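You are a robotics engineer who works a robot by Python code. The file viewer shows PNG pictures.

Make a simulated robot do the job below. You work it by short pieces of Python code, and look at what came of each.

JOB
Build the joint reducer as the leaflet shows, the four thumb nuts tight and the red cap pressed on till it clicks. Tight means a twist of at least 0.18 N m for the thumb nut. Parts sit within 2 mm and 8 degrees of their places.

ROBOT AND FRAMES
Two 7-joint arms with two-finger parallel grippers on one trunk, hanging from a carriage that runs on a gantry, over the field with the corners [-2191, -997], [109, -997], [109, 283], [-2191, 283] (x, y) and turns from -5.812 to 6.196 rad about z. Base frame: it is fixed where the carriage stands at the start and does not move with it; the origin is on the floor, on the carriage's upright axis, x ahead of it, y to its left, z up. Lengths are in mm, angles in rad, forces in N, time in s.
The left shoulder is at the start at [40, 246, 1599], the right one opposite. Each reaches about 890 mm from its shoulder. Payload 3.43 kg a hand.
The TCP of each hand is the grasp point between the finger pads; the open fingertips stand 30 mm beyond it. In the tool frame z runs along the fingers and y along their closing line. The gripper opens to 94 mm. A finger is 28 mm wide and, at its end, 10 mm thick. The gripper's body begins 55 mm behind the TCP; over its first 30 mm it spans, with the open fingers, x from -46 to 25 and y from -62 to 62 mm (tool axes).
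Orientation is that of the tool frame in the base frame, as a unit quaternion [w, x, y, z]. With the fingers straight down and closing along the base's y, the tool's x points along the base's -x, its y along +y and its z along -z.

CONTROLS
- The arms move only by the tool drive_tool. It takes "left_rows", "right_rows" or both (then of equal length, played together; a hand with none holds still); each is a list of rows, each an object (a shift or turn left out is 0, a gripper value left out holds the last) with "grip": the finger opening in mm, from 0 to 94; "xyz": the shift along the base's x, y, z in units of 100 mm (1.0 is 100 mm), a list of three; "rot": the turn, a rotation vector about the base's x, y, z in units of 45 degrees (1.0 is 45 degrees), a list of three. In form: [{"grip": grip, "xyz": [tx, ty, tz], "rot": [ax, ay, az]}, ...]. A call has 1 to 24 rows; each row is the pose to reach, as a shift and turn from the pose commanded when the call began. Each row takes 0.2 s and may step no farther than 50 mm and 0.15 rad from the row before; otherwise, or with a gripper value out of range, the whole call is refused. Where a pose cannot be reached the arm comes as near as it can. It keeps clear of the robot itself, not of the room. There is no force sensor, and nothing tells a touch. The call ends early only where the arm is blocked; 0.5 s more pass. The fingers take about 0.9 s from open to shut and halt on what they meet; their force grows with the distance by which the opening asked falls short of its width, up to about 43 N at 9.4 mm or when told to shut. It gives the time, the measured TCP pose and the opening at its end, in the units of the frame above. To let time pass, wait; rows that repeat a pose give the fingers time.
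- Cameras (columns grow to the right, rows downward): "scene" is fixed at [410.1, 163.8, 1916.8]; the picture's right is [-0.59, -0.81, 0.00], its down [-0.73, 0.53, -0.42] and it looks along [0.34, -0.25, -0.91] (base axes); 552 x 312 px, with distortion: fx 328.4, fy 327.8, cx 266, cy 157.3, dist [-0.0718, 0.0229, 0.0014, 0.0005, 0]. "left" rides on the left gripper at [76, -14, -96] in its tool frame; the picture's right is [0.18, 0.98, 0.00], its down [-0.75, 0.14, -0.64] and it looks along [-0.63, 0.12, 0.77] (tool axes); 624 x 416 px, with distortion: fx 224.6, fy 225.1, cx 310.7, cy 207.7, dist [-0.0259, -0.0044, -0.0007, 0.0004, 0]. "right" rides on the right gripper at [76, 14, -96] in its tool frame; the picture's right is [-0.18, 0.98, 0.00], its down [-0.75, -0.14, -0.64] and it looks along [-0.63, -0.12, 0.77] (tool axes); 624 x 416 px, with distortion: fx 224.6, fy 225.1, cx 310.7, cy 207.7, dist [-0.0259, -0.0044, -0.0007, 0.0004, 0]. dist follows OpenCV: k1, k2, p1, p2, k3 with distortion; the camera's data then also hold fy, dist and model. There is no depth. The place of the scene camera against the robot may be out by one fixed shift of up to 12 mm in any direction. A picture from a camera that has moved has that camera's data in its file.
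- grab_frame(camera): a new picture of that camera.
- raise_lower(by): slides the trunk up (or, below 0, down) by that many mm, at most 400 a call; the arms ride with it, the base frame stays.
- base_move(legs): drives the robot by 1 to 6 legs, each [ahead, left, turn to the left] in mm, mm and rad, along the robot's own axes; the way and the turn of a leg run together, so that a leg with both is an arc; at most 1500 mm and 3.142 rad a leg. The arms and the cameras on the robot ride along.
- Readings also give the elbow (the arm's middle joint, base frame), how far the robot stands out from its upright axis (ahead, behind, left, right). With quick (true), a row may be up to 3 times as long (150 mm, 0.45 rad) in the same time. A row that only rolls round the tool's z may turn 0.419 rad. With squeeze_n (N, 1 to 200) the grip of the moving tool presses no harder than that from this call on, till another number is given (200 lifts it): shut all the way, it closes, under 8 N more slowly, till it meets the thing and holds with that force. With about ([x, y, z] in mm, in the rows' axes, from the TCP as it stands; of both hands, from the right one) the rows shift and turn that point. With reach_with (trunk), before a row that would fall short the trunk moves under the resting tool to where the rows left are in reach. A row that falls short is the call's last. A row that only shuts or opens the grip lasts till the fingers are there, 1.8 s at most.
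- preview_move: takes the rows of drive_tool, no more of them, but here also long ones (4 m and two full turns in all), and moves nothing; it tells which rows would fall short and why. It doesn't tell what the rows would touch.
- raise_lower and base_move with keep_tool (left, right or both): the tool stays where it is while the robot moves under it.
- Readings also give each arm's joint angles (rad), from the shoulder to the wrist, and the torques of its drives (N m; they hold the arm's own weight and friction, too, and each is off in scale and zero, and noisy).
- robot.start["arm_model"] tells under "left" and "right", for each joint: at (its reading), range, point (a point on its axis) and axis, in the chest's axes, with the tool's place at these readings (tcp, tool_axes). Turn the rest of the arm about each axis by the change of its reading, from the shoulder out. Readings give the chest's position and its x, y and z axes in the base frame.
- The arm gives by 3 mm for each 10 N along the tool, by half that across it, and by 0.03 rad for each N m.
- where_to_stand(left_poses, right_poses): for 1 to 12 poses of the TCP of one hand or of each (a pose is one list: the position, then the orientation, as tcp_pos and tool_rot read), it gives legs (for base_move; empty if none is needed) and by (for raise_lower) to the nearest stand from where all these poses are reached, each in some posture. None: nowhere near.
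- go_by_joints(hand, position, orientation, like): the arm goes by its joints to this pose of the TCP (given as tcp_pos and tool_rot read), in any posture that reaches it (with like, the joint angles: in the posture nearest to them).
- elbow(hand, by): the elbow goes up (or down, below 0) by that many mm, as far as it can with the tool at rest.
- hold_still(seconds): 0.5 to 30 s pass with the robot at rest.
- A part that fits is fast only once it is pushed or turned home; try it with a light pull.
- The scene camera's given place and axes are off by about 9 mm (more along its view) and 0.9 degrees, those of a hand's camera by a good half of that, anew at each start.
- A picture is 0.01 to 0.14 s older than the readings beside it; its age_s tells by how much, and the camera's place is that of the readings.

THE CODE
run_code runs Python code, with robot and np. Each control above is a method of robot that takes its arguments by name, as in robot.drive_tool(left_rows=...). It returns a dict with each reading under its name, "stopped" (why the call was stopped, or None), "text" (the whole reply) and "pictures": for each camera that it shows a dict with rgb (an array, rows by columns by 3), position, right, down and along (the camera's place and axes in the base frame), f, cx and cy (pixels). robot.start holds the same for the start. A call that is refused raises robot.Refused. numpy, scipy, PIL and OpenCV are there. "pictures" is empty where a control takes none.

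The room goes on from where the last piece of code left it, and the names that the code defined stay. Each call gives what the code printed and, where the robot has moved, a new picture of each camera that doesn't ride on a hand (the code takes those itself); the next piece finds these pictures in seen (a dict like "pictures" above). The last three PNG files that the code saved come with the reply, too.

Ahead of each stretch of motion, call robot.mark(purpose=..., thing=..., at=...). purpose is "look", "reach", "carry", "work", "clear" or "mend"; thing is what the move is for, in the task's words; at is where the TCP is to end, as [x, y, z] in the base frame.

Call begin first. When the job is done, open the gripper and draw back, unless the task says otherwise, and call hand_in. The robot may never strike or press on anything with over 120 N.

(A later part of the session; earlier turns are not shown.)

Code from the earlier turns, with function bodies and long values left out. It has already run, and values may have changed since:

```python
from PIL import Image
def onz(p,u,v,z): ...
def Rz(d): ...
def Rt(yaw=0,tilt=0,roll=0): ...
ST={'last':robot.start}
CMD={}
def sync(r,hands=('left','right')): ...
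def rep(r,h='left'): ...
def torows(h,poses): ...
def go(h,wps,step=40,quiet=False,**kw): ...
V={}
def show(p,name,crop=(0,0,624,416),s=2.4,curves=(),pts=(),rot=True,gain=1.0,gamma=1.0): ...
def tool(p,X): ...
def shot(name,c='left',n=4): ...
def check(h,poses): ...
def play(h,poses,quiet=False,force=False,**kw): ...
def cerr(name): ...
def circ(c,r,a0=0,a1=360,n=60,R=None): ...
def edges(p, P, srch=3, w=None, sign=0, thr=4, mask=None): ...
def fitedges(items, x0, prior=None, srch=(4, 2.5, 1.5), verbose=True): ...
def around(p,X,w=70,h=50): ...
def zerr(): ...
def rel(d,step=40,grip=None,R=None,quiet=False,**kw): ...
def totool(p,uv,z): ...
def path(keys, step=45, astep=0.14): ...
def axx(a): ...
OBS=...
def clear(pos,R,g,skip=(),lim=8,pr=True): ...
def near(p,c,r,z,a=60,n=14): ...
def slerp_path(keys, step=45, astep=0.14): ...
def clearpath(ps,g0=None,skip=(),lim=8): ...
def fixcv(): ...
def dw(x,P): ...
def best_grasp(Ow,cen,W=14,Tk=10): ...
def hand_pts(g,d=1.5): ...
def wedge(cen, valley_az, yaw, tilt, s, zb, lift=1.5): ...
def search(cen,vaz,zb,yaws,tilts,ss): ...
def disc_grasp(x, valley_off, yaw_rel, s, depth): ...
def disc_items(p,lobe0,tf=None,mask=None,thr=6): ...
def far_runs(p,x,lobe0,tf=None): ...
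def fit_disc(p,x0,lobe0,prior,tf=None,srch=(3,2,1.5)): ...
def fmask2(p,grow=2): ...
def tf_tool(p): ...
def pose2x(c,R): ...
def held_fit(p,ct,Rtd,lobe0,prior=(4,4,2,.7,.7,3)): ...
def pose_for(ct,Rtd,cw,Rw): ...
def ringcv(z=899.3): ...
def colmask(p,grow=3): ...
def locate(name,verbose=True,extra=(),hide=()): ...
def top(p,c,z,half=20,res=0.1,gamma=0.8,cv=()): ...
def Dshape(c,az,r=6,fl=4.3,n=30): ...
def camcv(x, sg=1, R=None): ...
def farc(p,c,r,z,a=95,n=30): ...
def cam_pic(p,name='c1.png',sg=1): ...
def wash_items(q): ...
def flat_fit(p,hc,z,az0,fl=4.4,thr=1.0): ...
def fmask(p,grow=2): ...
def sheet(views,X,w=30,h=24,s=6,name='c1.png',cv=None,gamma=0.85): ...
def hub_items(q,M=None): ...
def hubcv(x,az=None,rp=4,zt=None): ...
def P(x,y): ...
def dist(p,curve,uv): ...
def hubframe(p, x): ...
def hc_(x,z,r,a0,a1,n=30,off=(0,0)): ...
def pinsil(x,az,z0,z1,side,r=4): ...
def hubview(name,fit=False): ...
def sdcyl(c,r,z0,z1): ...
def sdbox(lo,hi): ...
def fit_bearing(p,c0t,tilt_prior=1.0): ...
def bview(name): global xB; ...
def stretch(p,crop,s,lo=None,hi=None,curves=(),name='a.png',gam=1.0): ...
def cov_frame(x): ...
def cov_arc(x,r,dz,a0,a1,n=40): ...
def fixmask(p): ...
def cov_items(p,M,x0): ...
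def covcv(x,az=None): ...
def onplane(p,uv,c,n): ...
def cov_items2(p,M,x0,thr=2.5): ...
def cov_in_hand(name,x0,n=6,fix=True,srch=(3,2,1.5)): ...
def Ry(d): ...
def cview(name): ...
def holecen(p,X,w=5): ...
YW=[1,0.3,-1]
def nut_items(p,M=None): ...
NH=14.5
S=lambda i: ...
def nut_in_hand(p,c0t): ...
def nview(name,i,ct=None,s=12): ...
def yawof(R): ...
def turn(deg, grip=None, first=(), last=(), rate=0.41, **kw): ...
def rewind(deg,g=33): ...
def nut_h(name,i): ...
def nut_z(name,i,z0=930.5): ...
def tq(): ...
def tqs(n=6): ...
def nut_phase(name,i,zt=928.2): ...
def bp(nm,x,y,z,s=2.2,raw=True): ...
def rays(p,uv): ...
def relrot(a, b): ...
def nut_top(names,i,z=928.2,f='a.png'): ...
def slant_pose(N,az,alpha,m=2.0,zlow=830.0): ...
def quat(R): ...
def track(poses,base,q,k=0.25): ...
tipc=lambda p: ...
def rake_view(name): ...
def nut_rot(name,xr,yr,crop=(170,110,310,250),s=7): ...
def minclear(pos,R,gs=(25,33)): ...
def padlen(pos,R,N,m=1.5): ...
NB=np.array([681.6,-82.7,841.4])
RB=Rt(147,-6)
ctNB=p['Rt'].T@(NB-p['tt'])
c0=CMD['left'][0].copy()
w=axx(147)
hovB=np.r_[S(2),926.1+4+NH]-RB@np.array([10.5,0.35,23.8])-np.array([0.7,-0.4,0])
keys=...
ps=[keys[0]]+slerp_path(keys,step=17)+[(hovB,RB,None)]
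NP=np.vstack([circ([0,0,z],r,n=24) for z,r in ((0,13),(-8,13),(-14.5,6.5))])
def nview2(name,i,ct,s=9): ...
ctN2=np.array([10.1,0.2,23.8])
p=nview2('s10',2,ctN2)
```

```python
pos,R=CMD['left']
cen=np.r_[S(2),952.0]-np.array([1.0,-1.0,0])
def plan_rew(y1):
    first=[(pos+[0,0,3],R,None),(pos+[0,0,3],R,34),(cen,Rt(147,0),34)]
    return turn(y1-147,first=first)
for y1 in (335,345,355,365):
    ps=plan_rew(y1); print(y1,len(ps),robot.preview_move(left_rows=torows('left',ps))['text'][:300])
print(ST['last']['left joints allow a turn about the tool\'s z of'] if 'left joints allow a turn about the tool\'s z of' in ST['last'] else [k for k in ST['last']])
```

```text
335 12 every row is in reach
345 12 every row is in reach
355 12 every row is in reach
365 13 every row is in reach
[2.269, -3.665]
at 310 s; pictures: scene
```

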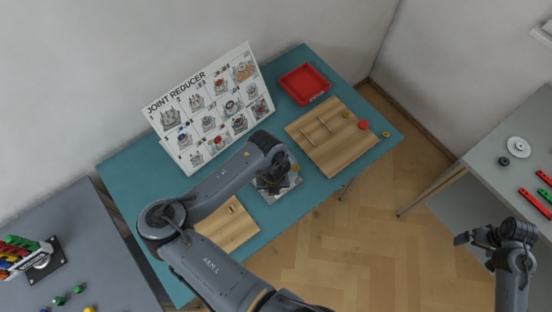

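```python
robot.mark(purpose='work',thing='thumb nut',at=[float(S(2)[0]),float(S(2)[1]),950.0])
ps=plan_rew(350); ps+=[(ps[-1][0],ps[-1][1],None)]
play('left',ps)
p=nview2('s11',2,np.array([0.3,0.3,20.])); print(nut_z('s11',2,932))
print('stud in tool',p['Rt'].T@(np.r_[S(2),932.3]-p['tt']))
```

```text
t 313.2 tcp [700.0, -79.5, 953.3] err [-0.4 -2.2  1.3] roterr [ 0.1  -0.12  0.02] gap 34.0 q [ 0.88  1.2  -1.15  1.67 -1.36 -0.26  2.79] chest [102.9, 34.7, 1367.6] stopped None
locate s11 [ 0.93  0.38 -1.45] n [39, 34] med 0.16 true tcp [700.22 -79.49 952.18] cmd err [-0.22 -2.15  0.18]
nut top [700.02 -79.1  932.18] axis-stud [-1.42 -0.76] bottom-tip -8.42 zerr 1.3
[932.44   7.62 928.63]
stud in tool [-0.96432314  1.29296708 19.88954484]
at 313 s; pictures: scene, b.png
```

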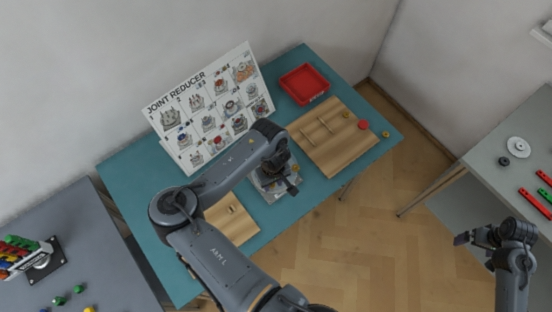

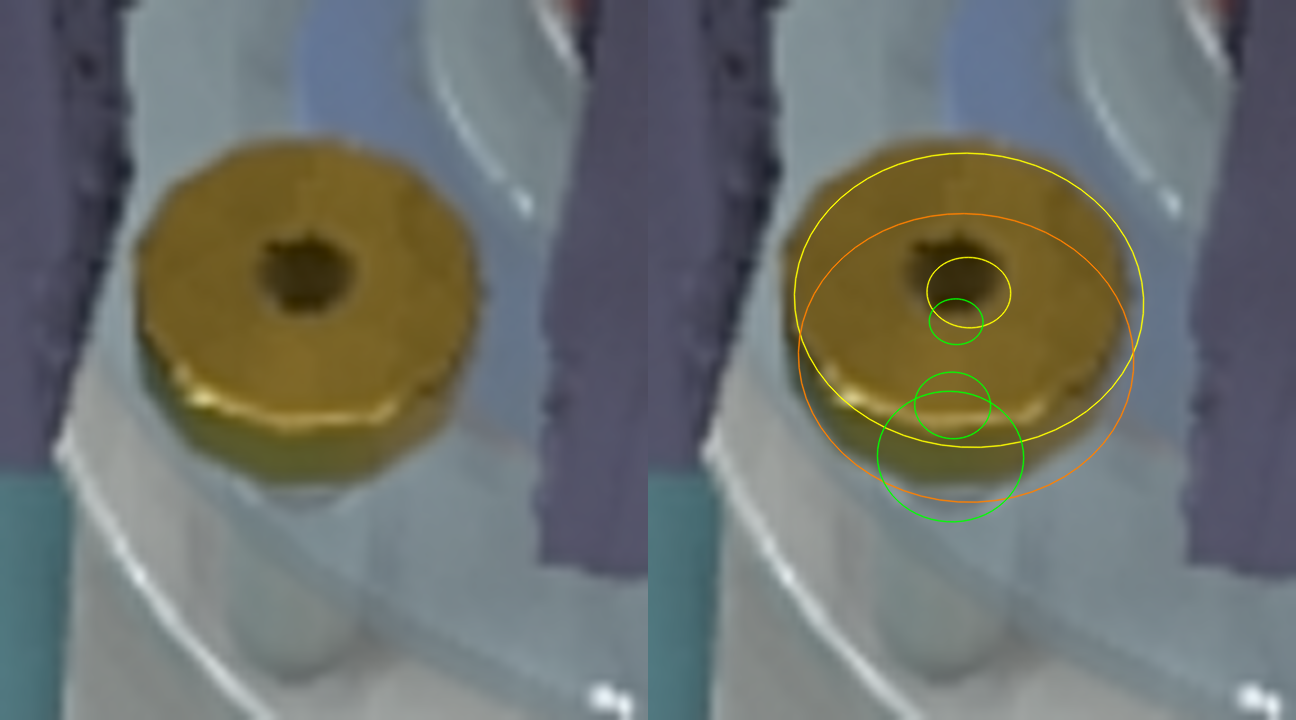

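```python
pos,R=CMD['left']; c1=pos+[1.2,1.1,0.5]
first=[(c1,R,None),(c1,R,0),(c1+[0,0,-2.5],R,None)]
play('left',turn(-330,first=first),squeeze_n=200); print('tq',tq(),ST['last']['left_finger_gap'])
pos,R=CMD['left']
play('left',turn(330,first=[(pos,R,33)],last=[([0,0,1.5],None),([0,0,1.5],0)]))
p=nview2('s12',2,np.array([0.3,0.3,20.])); print(nut_z('s12',2,931.5))
```

```text
t 317.7 tcp [702.3, -78.2, 951.5] err [ 0.7 -2.   1.5] roterr [ 0.11  0.02 -0.3 ] gap 24.8 q [ 1.17  1.22 -1.54  1.69 -1.24 -0.17 -2.93] chest [103.2, 32.4, 1371.5] stopped None
tq -0.1 24.8
t 323.0 tcp [700.2, -77.9, 952.1] err [-1.4 -1.7  0.6] roterr [ 0.2  -0.36  0.13] gap 24.8 q [ 0.88  1.2  -1.15  1.68 -1.36 -0.26  2.79] chest [104.2, 32.6, 1367.4] stopped None
locate s12 [ 0.04 -1.11 -0.92] n [40, 30] med 0.15 true tcp [700.41 -78.52 951.16] cmd err [-1.23 -2.28 -0.34]
nut top [700.26 -78.1  931.16] axis-stud [-1.18  0.24] bottom-tip -9.44 zerr 0.6
[931.72   7.37 928.03]
at 323 s; pictures: scene, b.png
```

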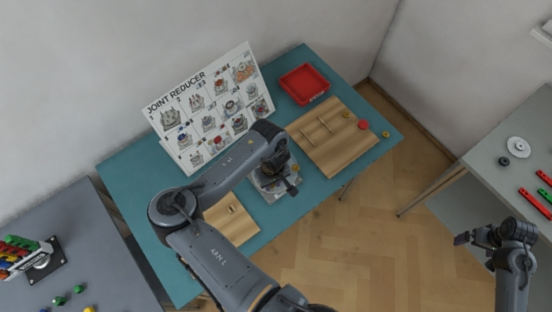

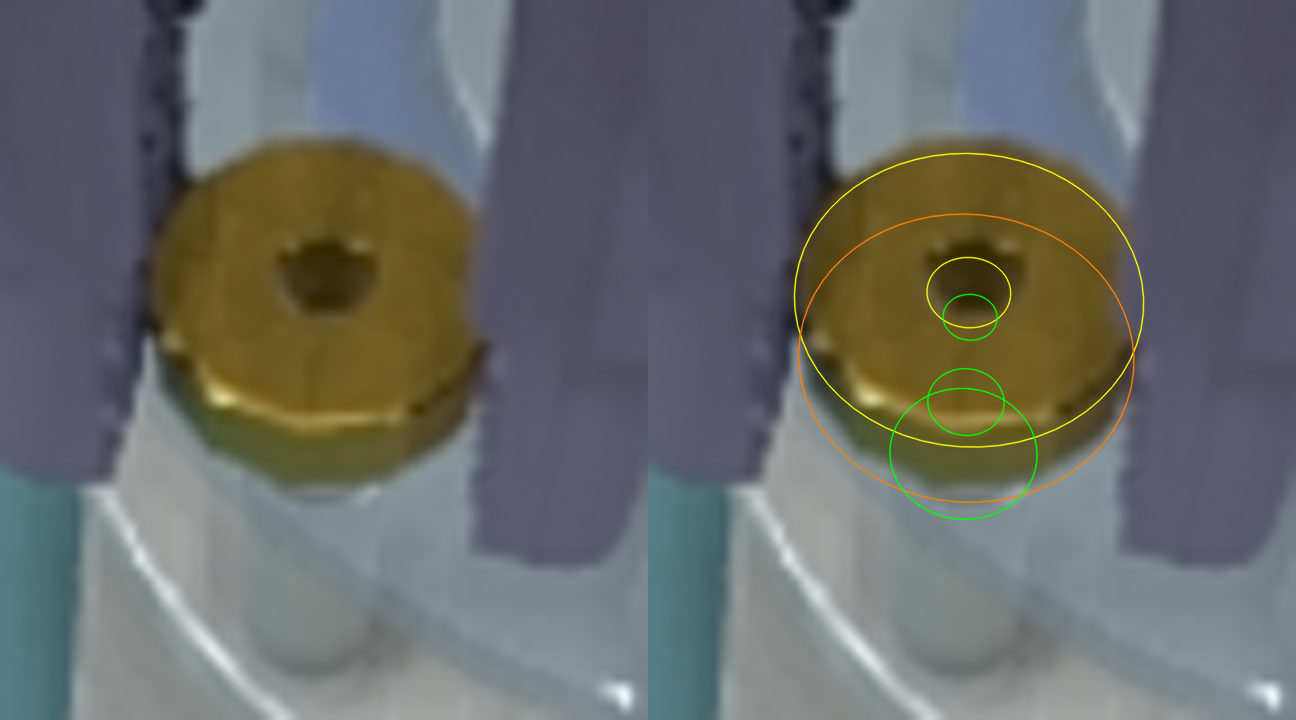

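```python
def stroke(deg,dz=-0.8,dxy=(0,0)):
    play('left',turn(-deg),quiet=True); t=tq(); print('stroke end: tq',t,'q7',ST['last']['left_joint angles'][6],'gap',ST['last']['left_finger_gap'])
    if t<-0.2: return False
    pos,R=CMD['left']; d=[dxy[0],dxy[1],dz]
    play('left',turn(deg,first=[(pos,R,33)],last=[(d,None),(d,0)]),quiet=True)
    return True
z=931.7
for k in range(3):
    ok=stroke(330,dxy=(0.6,0) if k==0 else (0,0))
    if not ok: break
    p=nview2('s13_%d'%k,2,np.array([0.3,0.3,20.])); z=nut_z('s13_%d'%k,2,z-0.9); print(z); z=z[0]
```

```text
stroke end: tq -0.06 q7 -2.927 gap 24.8
locate s13_0 [ 0.86 -0.12 -1.67] n [40, 30] med 0.17 true tcp [701.59 -78.46 950.24] cmd err [-0.64 -2.22 -0.46]
nut top [701.31 -78.19 930.24] axis-stud [-0.13  0.15] bottom-tip -10.36 zerr 0.7
[930.69   7.11 927.14]
stroke end: tq -0.08 q7 -2.93 gap 24.8
locate s13_1 [-2.23  1.1   0.9 ] n [35, 49] med 0.35 true tcp [698.09 -77.14 951.94] cmd err [-4.15 -0.9   2.04]
nut top [697.94 -76.74 931.94] axis-stud [-3.5  1.6] bottom-tip -8.66 zerr 0.6
[927.56   2.75 926.18]
stroke end: tq -0.11 q7 -2.934 gap 24.8
locate s13_2 [-0.16  0.2  -0.81] n [39, 33] med 0.18 true tcp [701.53 -78.15 948.76] cmd err [-0.71 -1.91 -0.34]
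nut top [701.34 -77.83 928.76] axis-stud [-0.09  0.51] bottom-tip -11.84 zerr -0.3
[928.68   7.12 925.12]
at 348 s; pictures: scene, b.png
```

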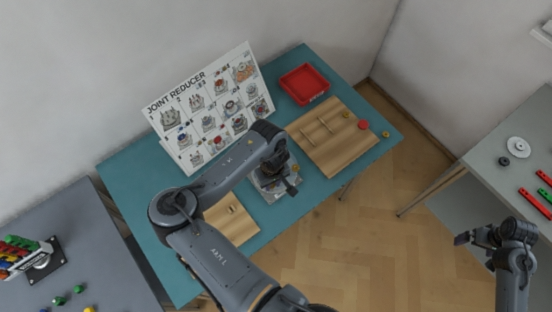

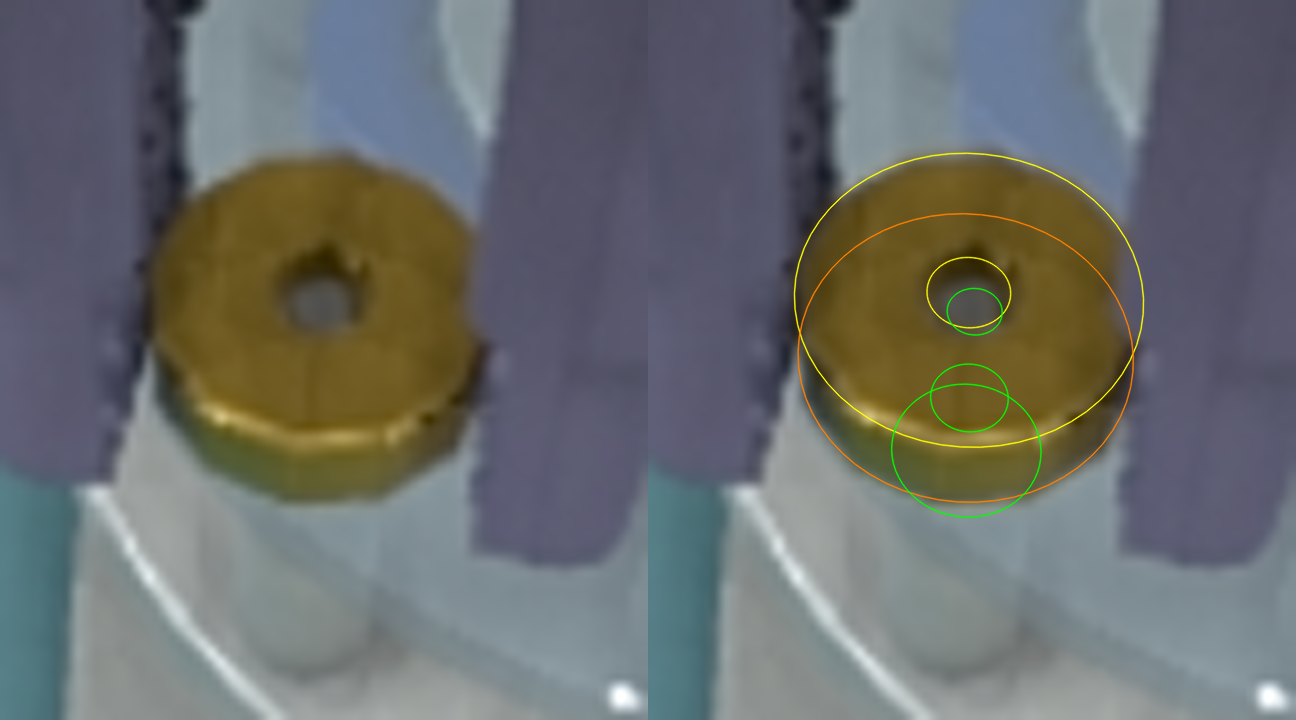

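```python
def hand_crop(name,s=7):
    p=V[name]; return show(p,None,crop=(276,148,330,206),s=s,gamma=.75)
def phase_tool(name,zt=20.):
    p=V[name]
    def ring(x,dz,a0,a1,n):
        a=np.radians(np.linspace(a0,a1,n)); return tool(p,np.c_[x[0]+12.5*np.cos(a),x[1]+12.5*np.sin(a),np.full(n,zt+dz)])
    x=fitedges([(p,lambda x:ring(x,.4,125,235,40),dict(thr=6,w=YW,sign=-1)),(p,lambda x:ring(x,7.6,-55,55,40),dict(thr=6,w=YW,sign=-1))],[0.3,0.3],prior=[3,.3],srch=(4,2),verbose=False)
    A=[];b=[]
    for k,(dz,a0,a1) in enumerate(((.4,128,232),(7.6,-55,55))):
        idx,E,N=edges(p,ring(x,dz,a0,a1,70),2,w=YW,sign=-1,thr=6)
        X=np.array([totool(p,uv,zt+dz) for uv in E])[:,:2]-x; th=np.arctan2(X[:,1],X[:,0]); r=np.hypot(*X.T)
        B=np.zeros((len(r),6)); B[:,3*k:3*k+3]=np.c_[np.ones(len(r)),np.cos(th),np.sin(th)]
        A.append(np.c_[np.cos(12*th),np.sin(12*th),B]); b.append(r)
    y=np.linalg.lstsq(np.vstack(A),np.concatenate(b),rcond=None)[0]
    return round(float((-np.degrees(np.arctan2(y[1],y[0]))/12)%30),1),round(float(np.hypot(y[0],y[1])),2)
def finish(tag,first=195,left=330,ref=None):
    names=[ref] if ref else []; d=first; hits=0; k=0
    if ref: print('start phase',phase_tool(ref))
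    while left>=d:
        play('left',turn(-d,rate=0.41 if d>60 else 0.2),quiet=True); left-=d; nm='%s_%d'%(tag,k); k+=1
        t=tq(); shot(nm); names.append(nm)
        try: ph=phase_tool(nm)
        except Exception as e: ph=None
        print('turned',d,'tq',t,'gap',ST['last']['left_finger_gap'],'phase',ph,'q7',ST['last']['left_joint angles'][6])
        if t<-0.2: hits+=1
        if hits>=2: break
        d=45
    Image.fromarray(np.hstack([hand_crop(n,5) for n in names])).save('b.png')
    return hits,left
print(finish('s14',195,330,'s13_2'))
```

```text
start phase (0.3, 0.12)
turned 195 tq -0.2 gap 24.7 phase (3.2, 0.14) q7 -0.586
turned 45 tq -0.39 gap 24.6 phase (19.6, 0.12) q7 -1.36
turned 45 tq -0.17 gap 24.7 phase (4.2, 0.08) q7 -2.152
turned 45 tq -0.37 gap 24.2 phase (18.6, 0.12) q7 -2.922
(2, 0)
at 354 s; pictures: scene, b.png
```

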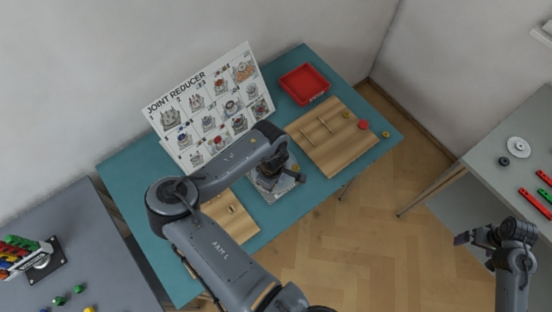

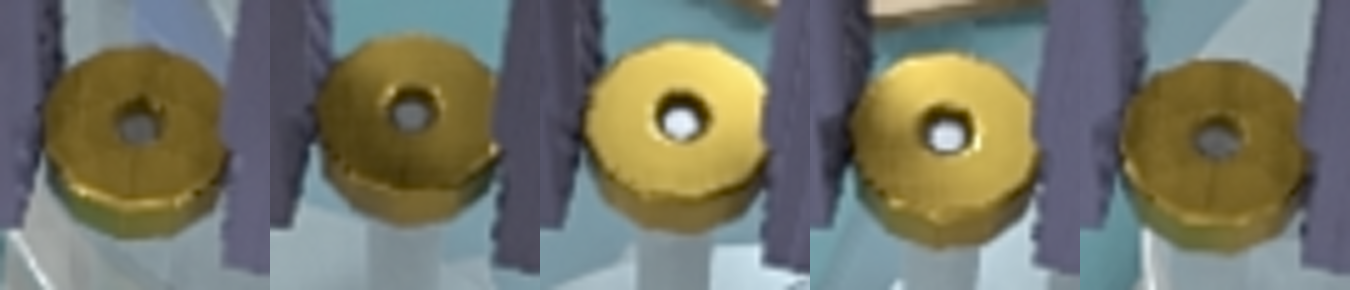

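```python
OBS.pop('nutB',None); OBS['nut2']=sdcyl(S(2),13,914,928.5)
pos,R=CMD['left']
robot.mark(purpose='clear',thing='thumb nut',at=[float(pos[0]),float(pos[1]),990.0])
play('left',[(pos,R,36),(pos+[0,0,18],R,36),(pos+[0,0,40],R,38)])
p=shot('s15'); locate('s15'); print(nut_z('s15',2,928.2))
robot.mark(purpose='reach',thing='thumb nut',at=[631.0,-570.0,856.0])
x,y,h=ST['last']['robot x, y, heading']; h1=np.radians(-91.7)
d=Rz(-np.degrees(h1))@np.array([104.5-x,-220-y,0])
r=robot.base_move(legs=[[0,0,float(h1-h)],[float(d[0]),float(d[1]),0]]); sync(r); ST['last']=r; rep(r); print(r['robot x, y, heading'],r['right_tcp_pos'],r['stopped'])
p=shot('u0'); show(p,'a.png',s=2,pts=[[631,-570,833.5],[783,-503,842],[712,-527,838]])
```

```text
t 356.3 tcp [701.5, -76.2, 989.6] err [-0.7  0.   0.5] roterr [-0.32 -0.17  0.15] gap 38.3 q [ 1.23  1.26 -1.5   1.75 -1.33 -0.15 -2.89] chest [103.4, 33.5, 1369.8] stopped None
locate s15 [-1.09 -0.38 -0.07] n [76, 48] med 0.21 true tcp [700.48 -77.19 989.99] cmd err [-1.76 -0.95  0.89]
[927.15   2.74 925.78]
t 360.0 tcp [533.4, -639.2, 989.6] err [0. 0. 0.] roterr [0. 0. 0.] gap 38.3 q [ 1.23  1.26 -1.5   1.75 -1.33 -0.15 -2.89] chest [103.2, -210.9, 1370.0] stopped None
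[106.9, -210.2, -1.597] [-135.6, -668.7, 884.1] None
at 360 s; pictures: scene, a.png
```

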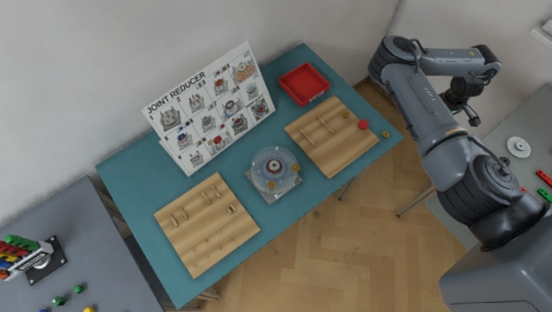

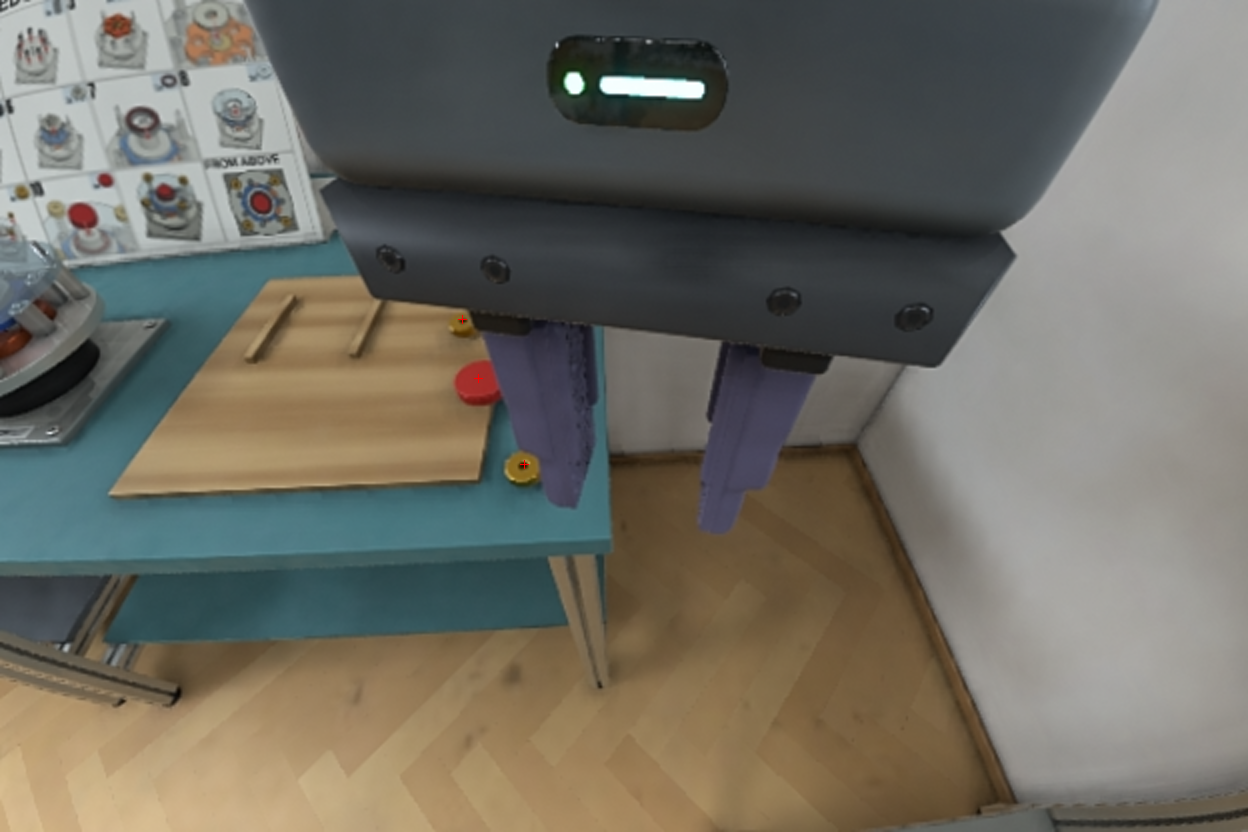

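```python
p=V['u0']; ND=onz(p,*holecen(p,[631,-570,833.3],3),833.3); ND[2]=833.5; print(ND)
c0=CMD['left'][0].copy(); y0=yawof(CMD['left'][1]); print(y0)
preD=np.r_[ND[:2],884.]
K=[(*c0,y0,0,0,38),(590,-598,965,y0+140,0,0,38),(ND[0]-2,ND[1]-1,905,262,0,0,38),(ND[0],ND[1],888,270,0,0,38)]
ps=path(K,step=40,astep=.42)+[(preD,Rt(270,0),38)]
print(len(ps),check('left',ps))
play('left',ps,quick=True)
def nut_on_table(name,N,z=None):
    p=shot(name); z=N[2]
    x=fitedges([(p,lambda x:farc(p,x,12.45,z-.4,80,30),dict(thr=8,w=YW,sign=-1)),(p,lambda x:near(p,x,12.45,z-7.7,55,20),dict(thr=6,w=YW,sign=-1))],N[:2],srch=(6,3,1.5))
    c=np.r_[x,z]; t=p['Rt'].T@(c-p['tt']); print('nut',np.round(c,2),'in tool',np.round(t,2),'cerr',np.round(cerr(name),2))
    show(p,'b.png',crop=around(p,c,50,42),s=9,gamma=.8,curves=[circ(c,12.5),circ(c,3),circ(c-[0,0,7.8],12.5)])
    return t
t=nut_on_table('u1',ND)
```

```text
[ 629.84628766 -568.86464358  833.5       ]
-14.249905695601752
13 True
t 363.0 tcp [632.0, -568.2, 884.1] err [2.2 0.7 0.1] roterr [ 0.32 -0.    0.32] gap 38.3 q [ 0.78  1.39 -1.37  1.59 -1.   -0.14  1.75] chest [103.3, -211.1, 1370.5] stopped None
fit [ 630.1  -568.64] n [30, 1] med 0.11
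nut [ 630.1  -568.64  833.5 ] in tool [-1.16 -1.44 51.22] cerr [1.66 1.22 0.73]
at 363 s; pictures: scene, b.png
```

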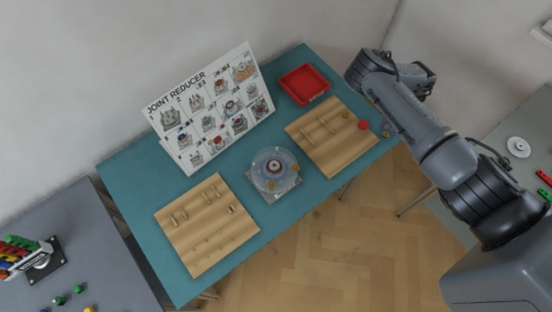

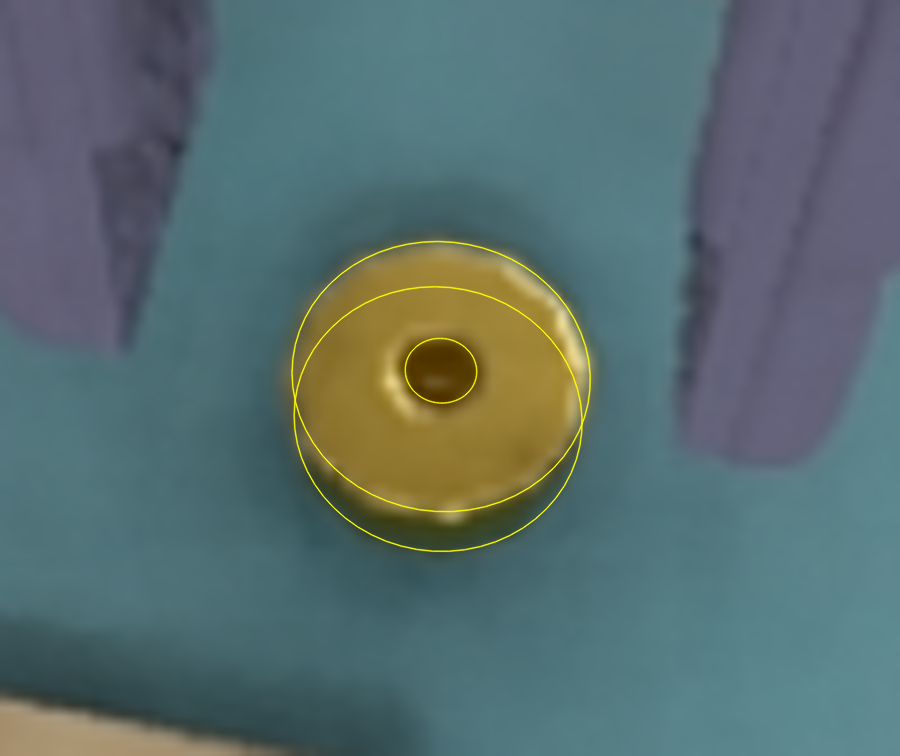

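```python
pos,R=CMD['left']; d=R@(t-np.array([0.3,0.35,21.5]))
go('left',[(pos+d+[0,0,6],R,None,24),(pos+d,R,None,6)])
t=nut_on_table('u2',ND)
pos,R=CMD['left']; d=R@(t-np.array([0.3,0.35,21.3]))
ps=[(pos+d,R,None)] if np.linalg.norm(d)>1.5 else []
play('left',ps+[((pos+d) if ps else pos,R,0)])
t=nut_on_table('u3',ND)
```

```text
t 363.7 tcp [630.3, -569.9, 853.8] err [ 2.2  0.4 -0.5] roterr [ 0.24 -0.08  0.16] gap 38.3 q [ 0.8   1.33 -1.46  1.52 -0.92 -0.14  1.73] chest [103.4, -211.4, 1370.1] stopped None
fit [ 629.52 -567.93] n [30, 15] med 0.21
nut [ 629.52 -567.93  833.5 ] in tool [ 0.81 -0.16 21.08] cerr [1.6  1.52 0.3 ]
t 364.7 tcp [629.9, -570.0, 853.8] err [ 1.8  0.3 -0.5] roterr [ 0.16 -0.16  0.  ] gap 24.3 q [ 0.8   1.33 -1.46  1.52 -0.92 -0.14  1.73] chest [103.3, -211.5, 1370.0] stopped None
fit [ 629.21 -568.63] n [27, 17] med 0.22
nut [ 629.21 -568.63  833.5 ] in tool [ 0.23 -0.11 21.06] cerr [1.22 1.42 0.28]
at 365 s; pictures: scene, b.png
```

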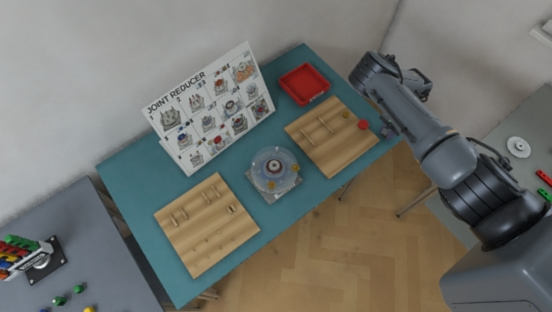

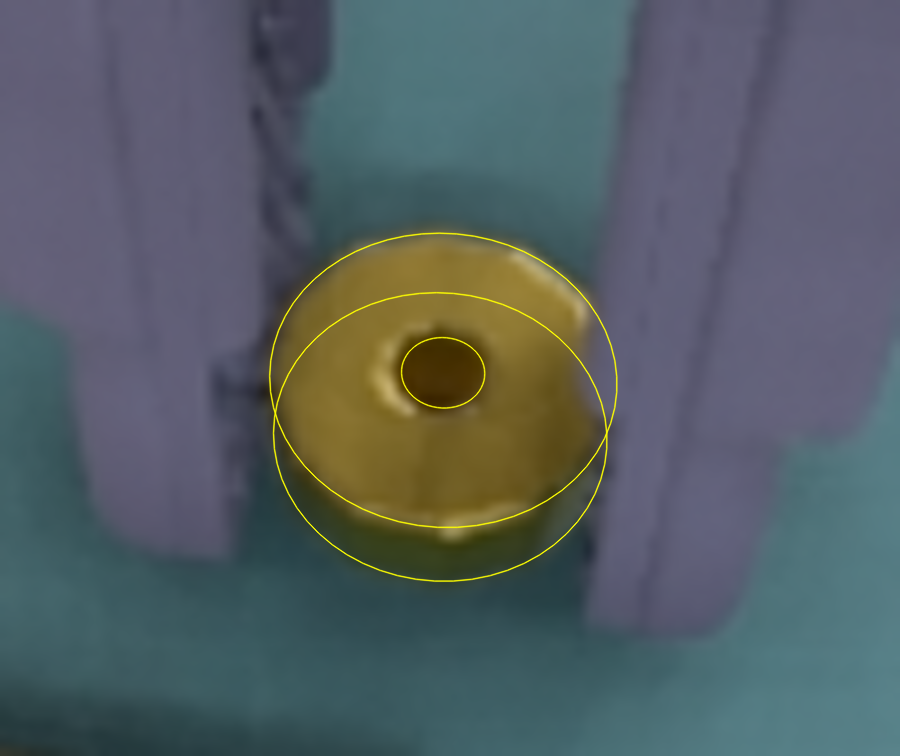

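```python
def carry_nut(i,ct,yaw1=-10):
    c0=CMD['left'][0].copy(); y0=yawof(CMD['left'][1]); s=S(i)
    hov=np.r_[s,926.1+4.5+NH+ct[2]]; dirn=(s-c0[:2]); L=np.linalg.norm(dirn); dirn/=L
    K=[(*c0,y0,0,0,-1),(*(c0[:2]+4*dirn),c0[2]+30,y0,0,0,-1),(*(c0[:2]+0.35*L*dirn),950,y0+.35*(yaw1-y0),0,0,-1),(*(s-110*dirn),980,y0+.8*(yaw1-y0),0,0,-1),(*(s-20*dirn),978,yaw1-2,0,0,-1),(*s,hov[2]+4,yaw1,0,0,-1)]
    ps=path(K,step=42,astep=.145)+[(hov,Rt(yaw1,0),None)]
    clearpath(ps[1:],25,lim=9)
    robot.mark(purpose='carry',thing='thumb nut',at=[float(s[0]),float(s[1]),953.0])
    play('left',ps)
ctN=np.array([0.25,0.2,21.1])
carry_nut(0,ctN)
p=nview2('u4',0,ctN); show(p,'a.png',s=2,curves=fixcv())
```

```text
t 367.9 tcp [799.8, -173.6, 968.0] err [0.6 2.5 1.8] roterr [ 0.22 -0.13  0.02] gap 24.3 q [ 0.92  2.22 -2.1   1.7  -0.47  0.26  2.51] chest [103.6, -211.4, 1369.2] stopped None
locate u4 [ 0.74 -0.81 -0.1 ] n [109, 0] med 0.08 true tcp [ 800.3  -174.02  967.46] cmd err [1.14 2.04 1.26]
nut top [ 800.12 -173.71  946.36] axis-stud [0.96 2.35] bottom-tip 5.76 zerr 1.8
at 368 s; pictures: scene, b.png, a.png
```

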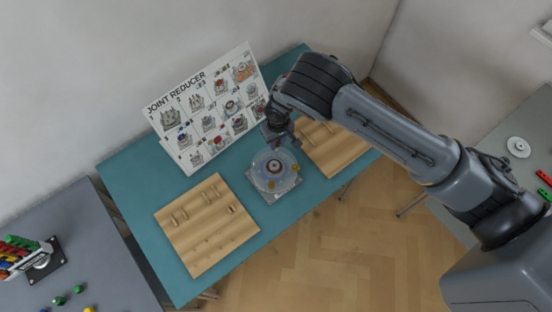

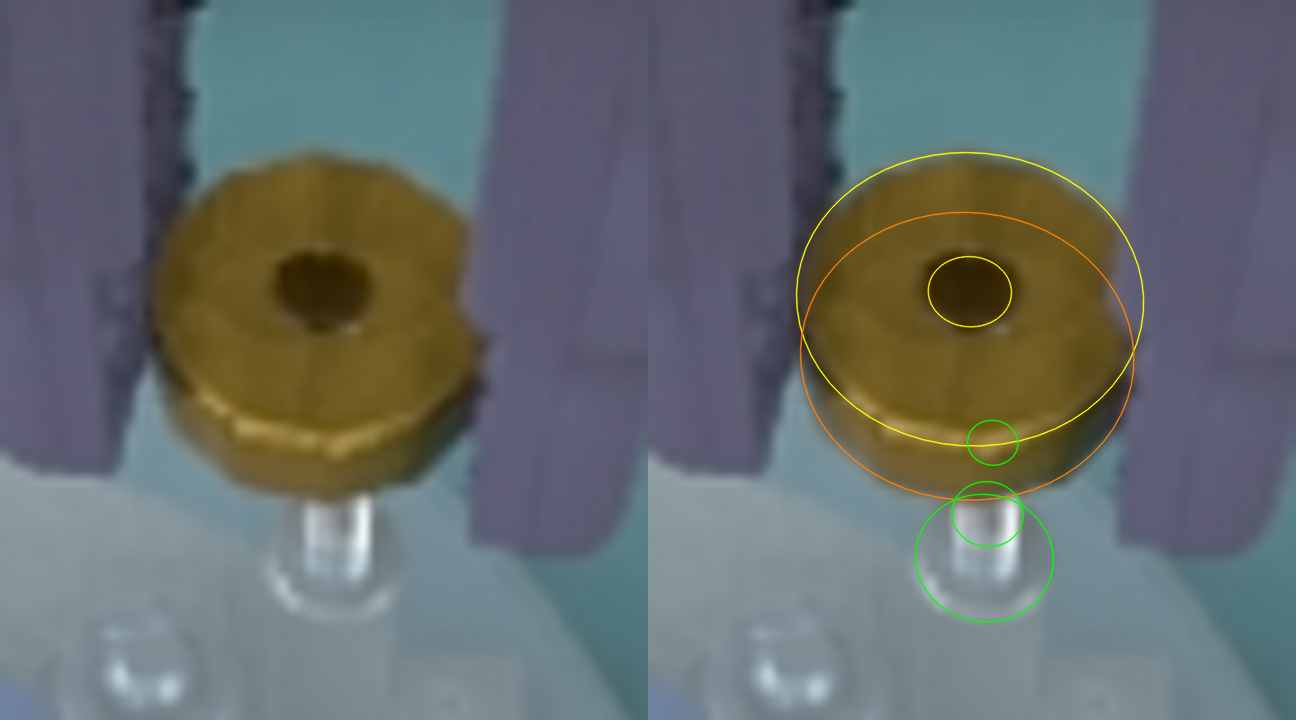

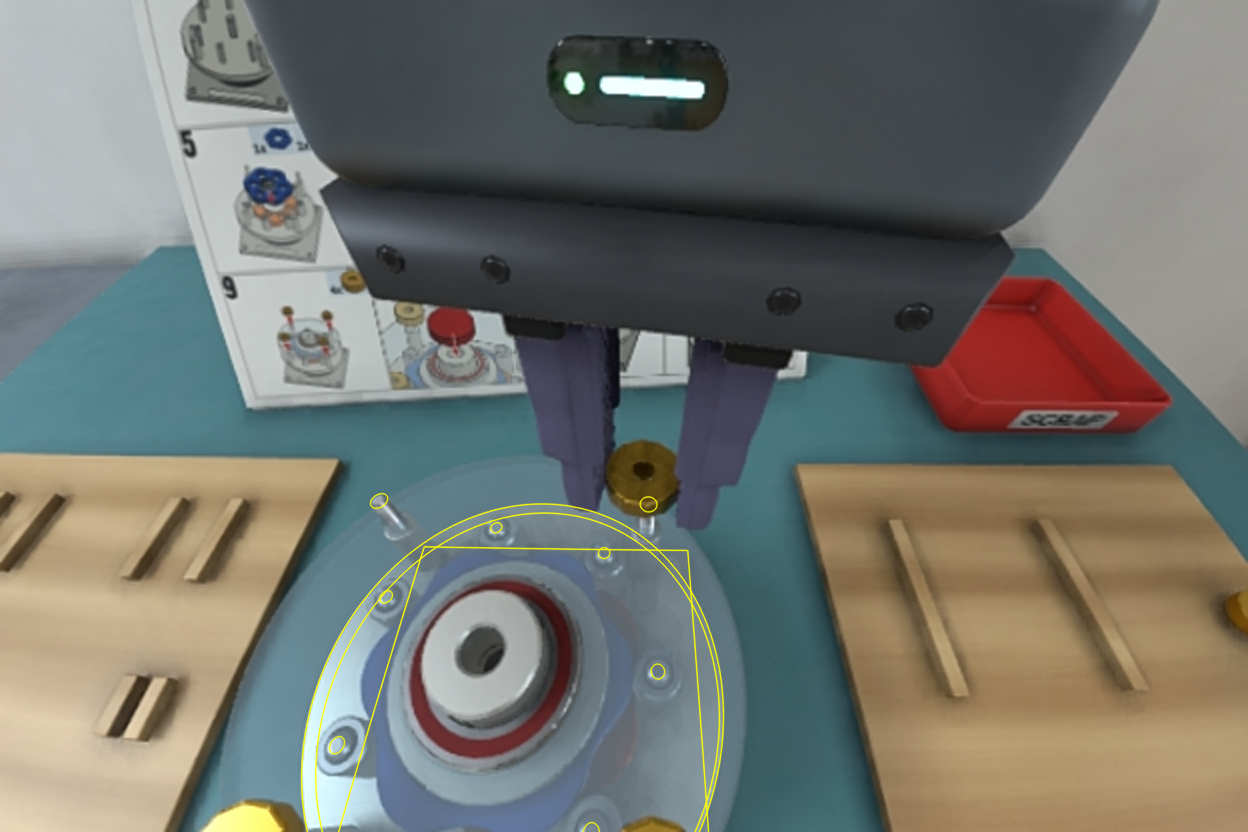

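```python
def set_nut(i,ct,name,dyaw=0):
    p=V[name]; c=tool(p,ct); off=c[:2]-S(i); gap=c[2]-NH-926.1
    pos,R=CMD['left']; R1=Rz(dyaw)@R
    go('left',[(pos+np.r_[-off,-(gap-2.0)],R1,None,3)],quiet=True)
    p=nview2(name+'b',i,ct); c=tool(p,ct); off=c[:2]-S(i); gap=c[2]-NH-926.1
    if np.linalg.norm(off)>1.6: return False
    pos,R=CMD['left']
    go('left',[(pos+np.r_[-0.8*off,-max(gap-0.5,0.5)],R,None,3),(pos+np.r_[-0.8*off,-gap-5],R,None,3)],quiet=True)
    print('zerr',zerr(),'base',p['tcp'][2]-p['cmd'][0][2])
    if zerr()>4.2: return False
    rel([0,0,-6],step=3,quiet=True)
    p=nview2(name+'c',i,ct); print(nut_z(name+'c',i,932.3))
    return True
print(set_nut(0,ctN,'u4',12))
```

```text
locate u4b [-0.01 -0.85 -0.13] n [108, 0] med 0.1 true tcp [ 799.31 -178.08  963.63] cmd err [1.11 0.34 1.19]
nut top [ 799.07 -177.82  942.53] axis-stud [-0.09 -1.75] bottom-tip 1.93 zerr 1.6
False
at 369 s; pictures: scene, b.png
```

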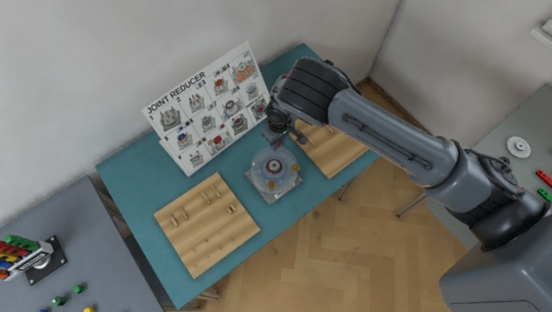

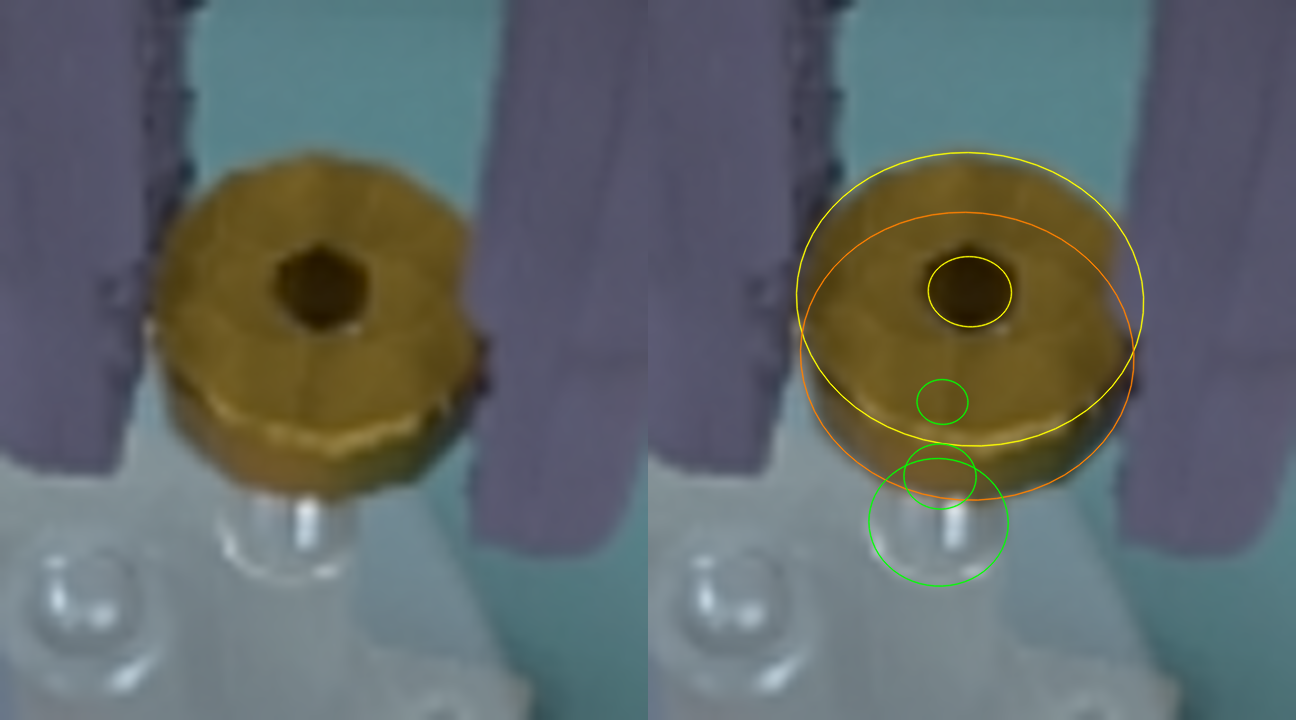

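```python
pos,R=CMD['left']
go('left',[(pos+[0.1,1.4,-1],R,None,3)],quiet=True)
p=nview2('u5',0,ctN); c=tool(p,ctN); off=c[:2]-S(0); gap=c[2]-NH-926.1
if np.linalg.norm(off)<1.2:
    pos,R=CMD['left']
    go('left',[(pos+np.r_[-0.6*off,-gap-5],R,None,3)],quiet=True); print('zerr',zerr())
    if zerr()<4: rel([0,0,-6],step=3,quiet=True)
    p=nview2('u6',0,ctN); print(nut_z('u6',0,932.3))
```

```text
locate u5 [ 0.58 -1.19  0.06] n [108, 0] med 0.1 true tcp [ 799.35 -177.73  963.29] cmd err [ 1.05 -0.71  1.85]
nut top [ 799.12 -177.45  942.19] axis-stud [-0.04 -1.39] bottom-tip 1.59 zerr 0.9
at 369 s; pictures: scene, b.png
```

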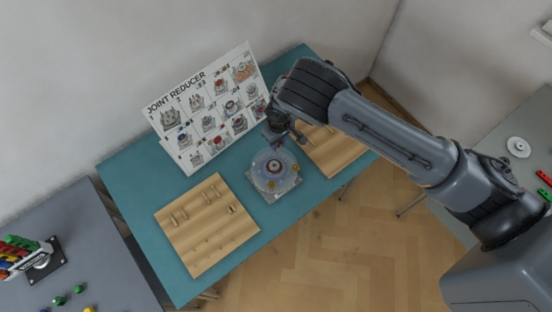

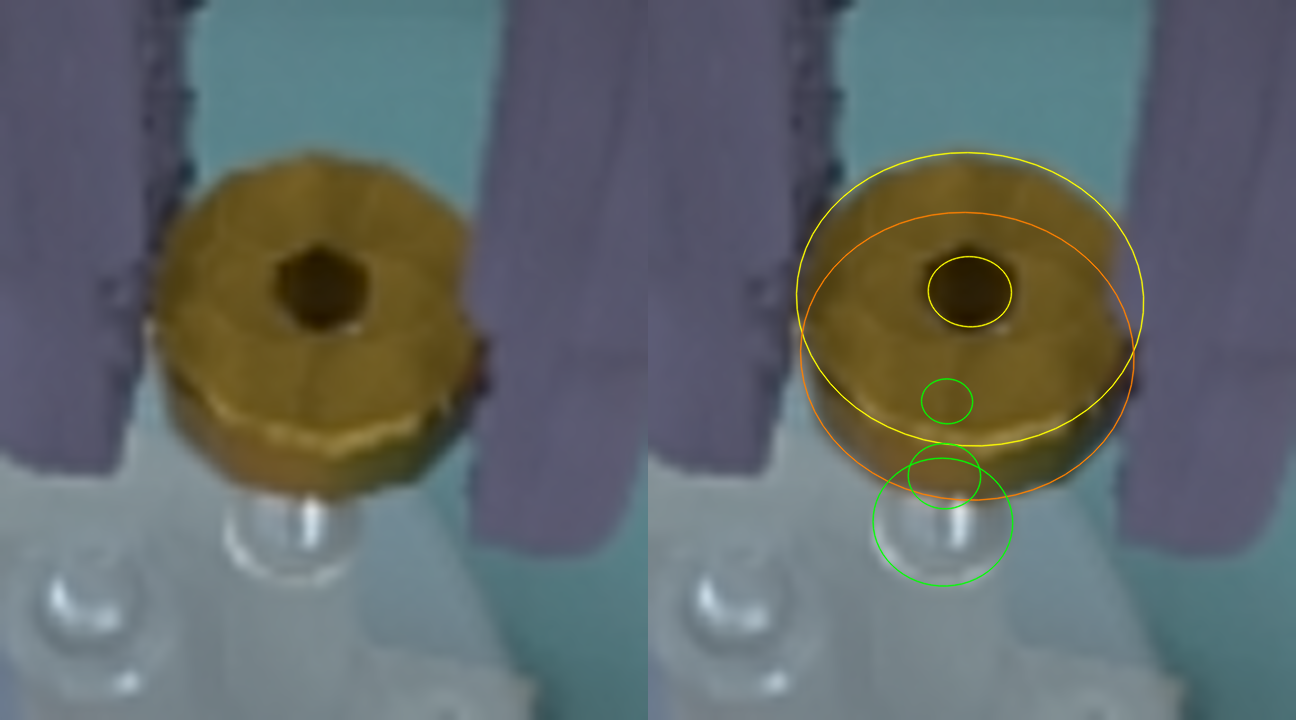

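```python
pos,R=CMD['left']
go('left',[(pos+[0,0.9,-1],R,None,3),(pos+[0,0.7,-7],R,None,3)],quiet=True); print('zerr',zerr())
if zerr()<4: rel([0,0,-6],step=3,quiet=True)
p=nview2('u6',0,ctN); print(nut_z('u6',0,932.3))
```

```text
zerr 0.958504548337828
locate u6 [ 0.   -0.78 -0.71] n [111, 0] med 0.11 true tcp [ 798.73 -176.29  954.72] cmd err [0.43 0.03 6.28]
nut top [ 798.42 -176.03  933.62] axis-stud [-0.74  0.03] bottom-tip -6.98 zerr 6.9
[932.46   8.17 928.37]
at 371 s; pictures: scene, b.png
```

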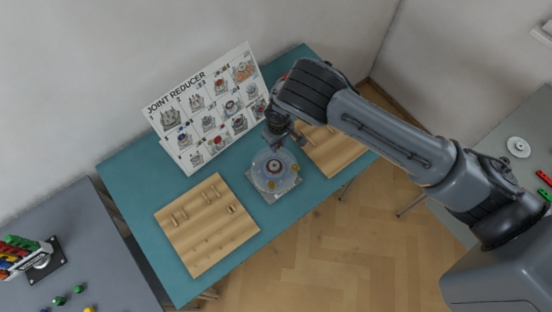

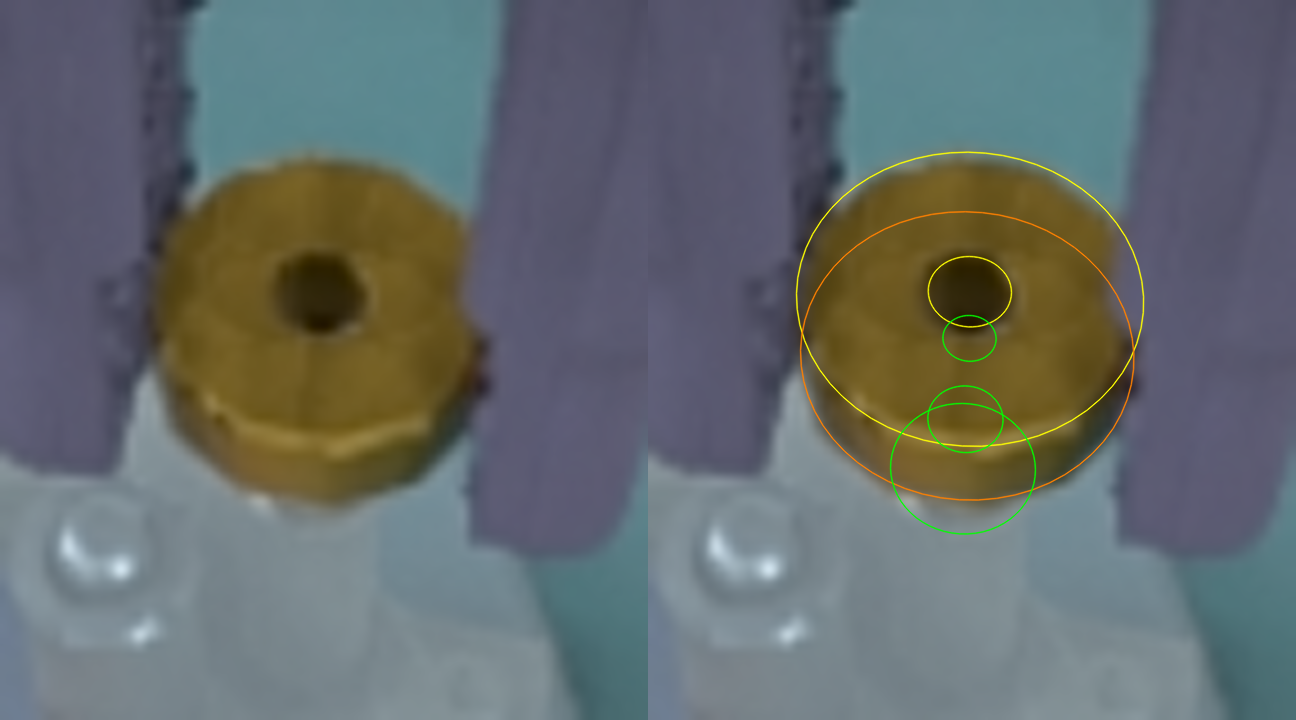

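```python
robot.mark(purpose='work',thing='thumb nut',at=[float(S(0)[0]),float(S(0)[1]),949.0])
pos,R=CMD['left']
play('left',turn(-330,first=[(pos+[0.4,0,2.5],R,None)])); print('tq',tq())
pos,R=CMD['left']
play('left',turn(330,first=[(pos,R,33)],last=[([0,0,0],0)]))
p=nview2('u7',0,np.array([0.3,0.3,20.])); print(nut_z('u7',0,931.5))
```

```text
t 374.8 tcp [798.6, -175.4, 954.2] err [-0.1  0.9  3.3] roterr [ 0.02  0.36 -0.06] gap 24.2 q [-0.28  1.94 -1.73  1.68  0.44  0.26 -2.5 ] chest [103.8, -211.8, 1369.3] stopped None
tq -0.1
t 379.5 tcp [799.0, -175.7, 951.8] err [0.3 0.6 0.9] roterr [0.11 0.12 0.06] gap 24.3 q [ 0.99  2.19 -2.16  1.66 -0.48  0.24  2.71] chest [103.1, -210.6, 1370.3] stopped None
locate u7 [ 0.34 -0.31 -0.95] n [106, 0] med 0.09 true tcp [ 799.14 -176.14  951.01] cmd err [0.44 0.17 0.06]
nut top [ 798.79 -175.81  931.01] axis-stud [-0.37  0.25] bottom-tip -9.59 zerr 0.9
[931.62   8.52 927.37]
at 380 s; pictures: scene, b.png
```

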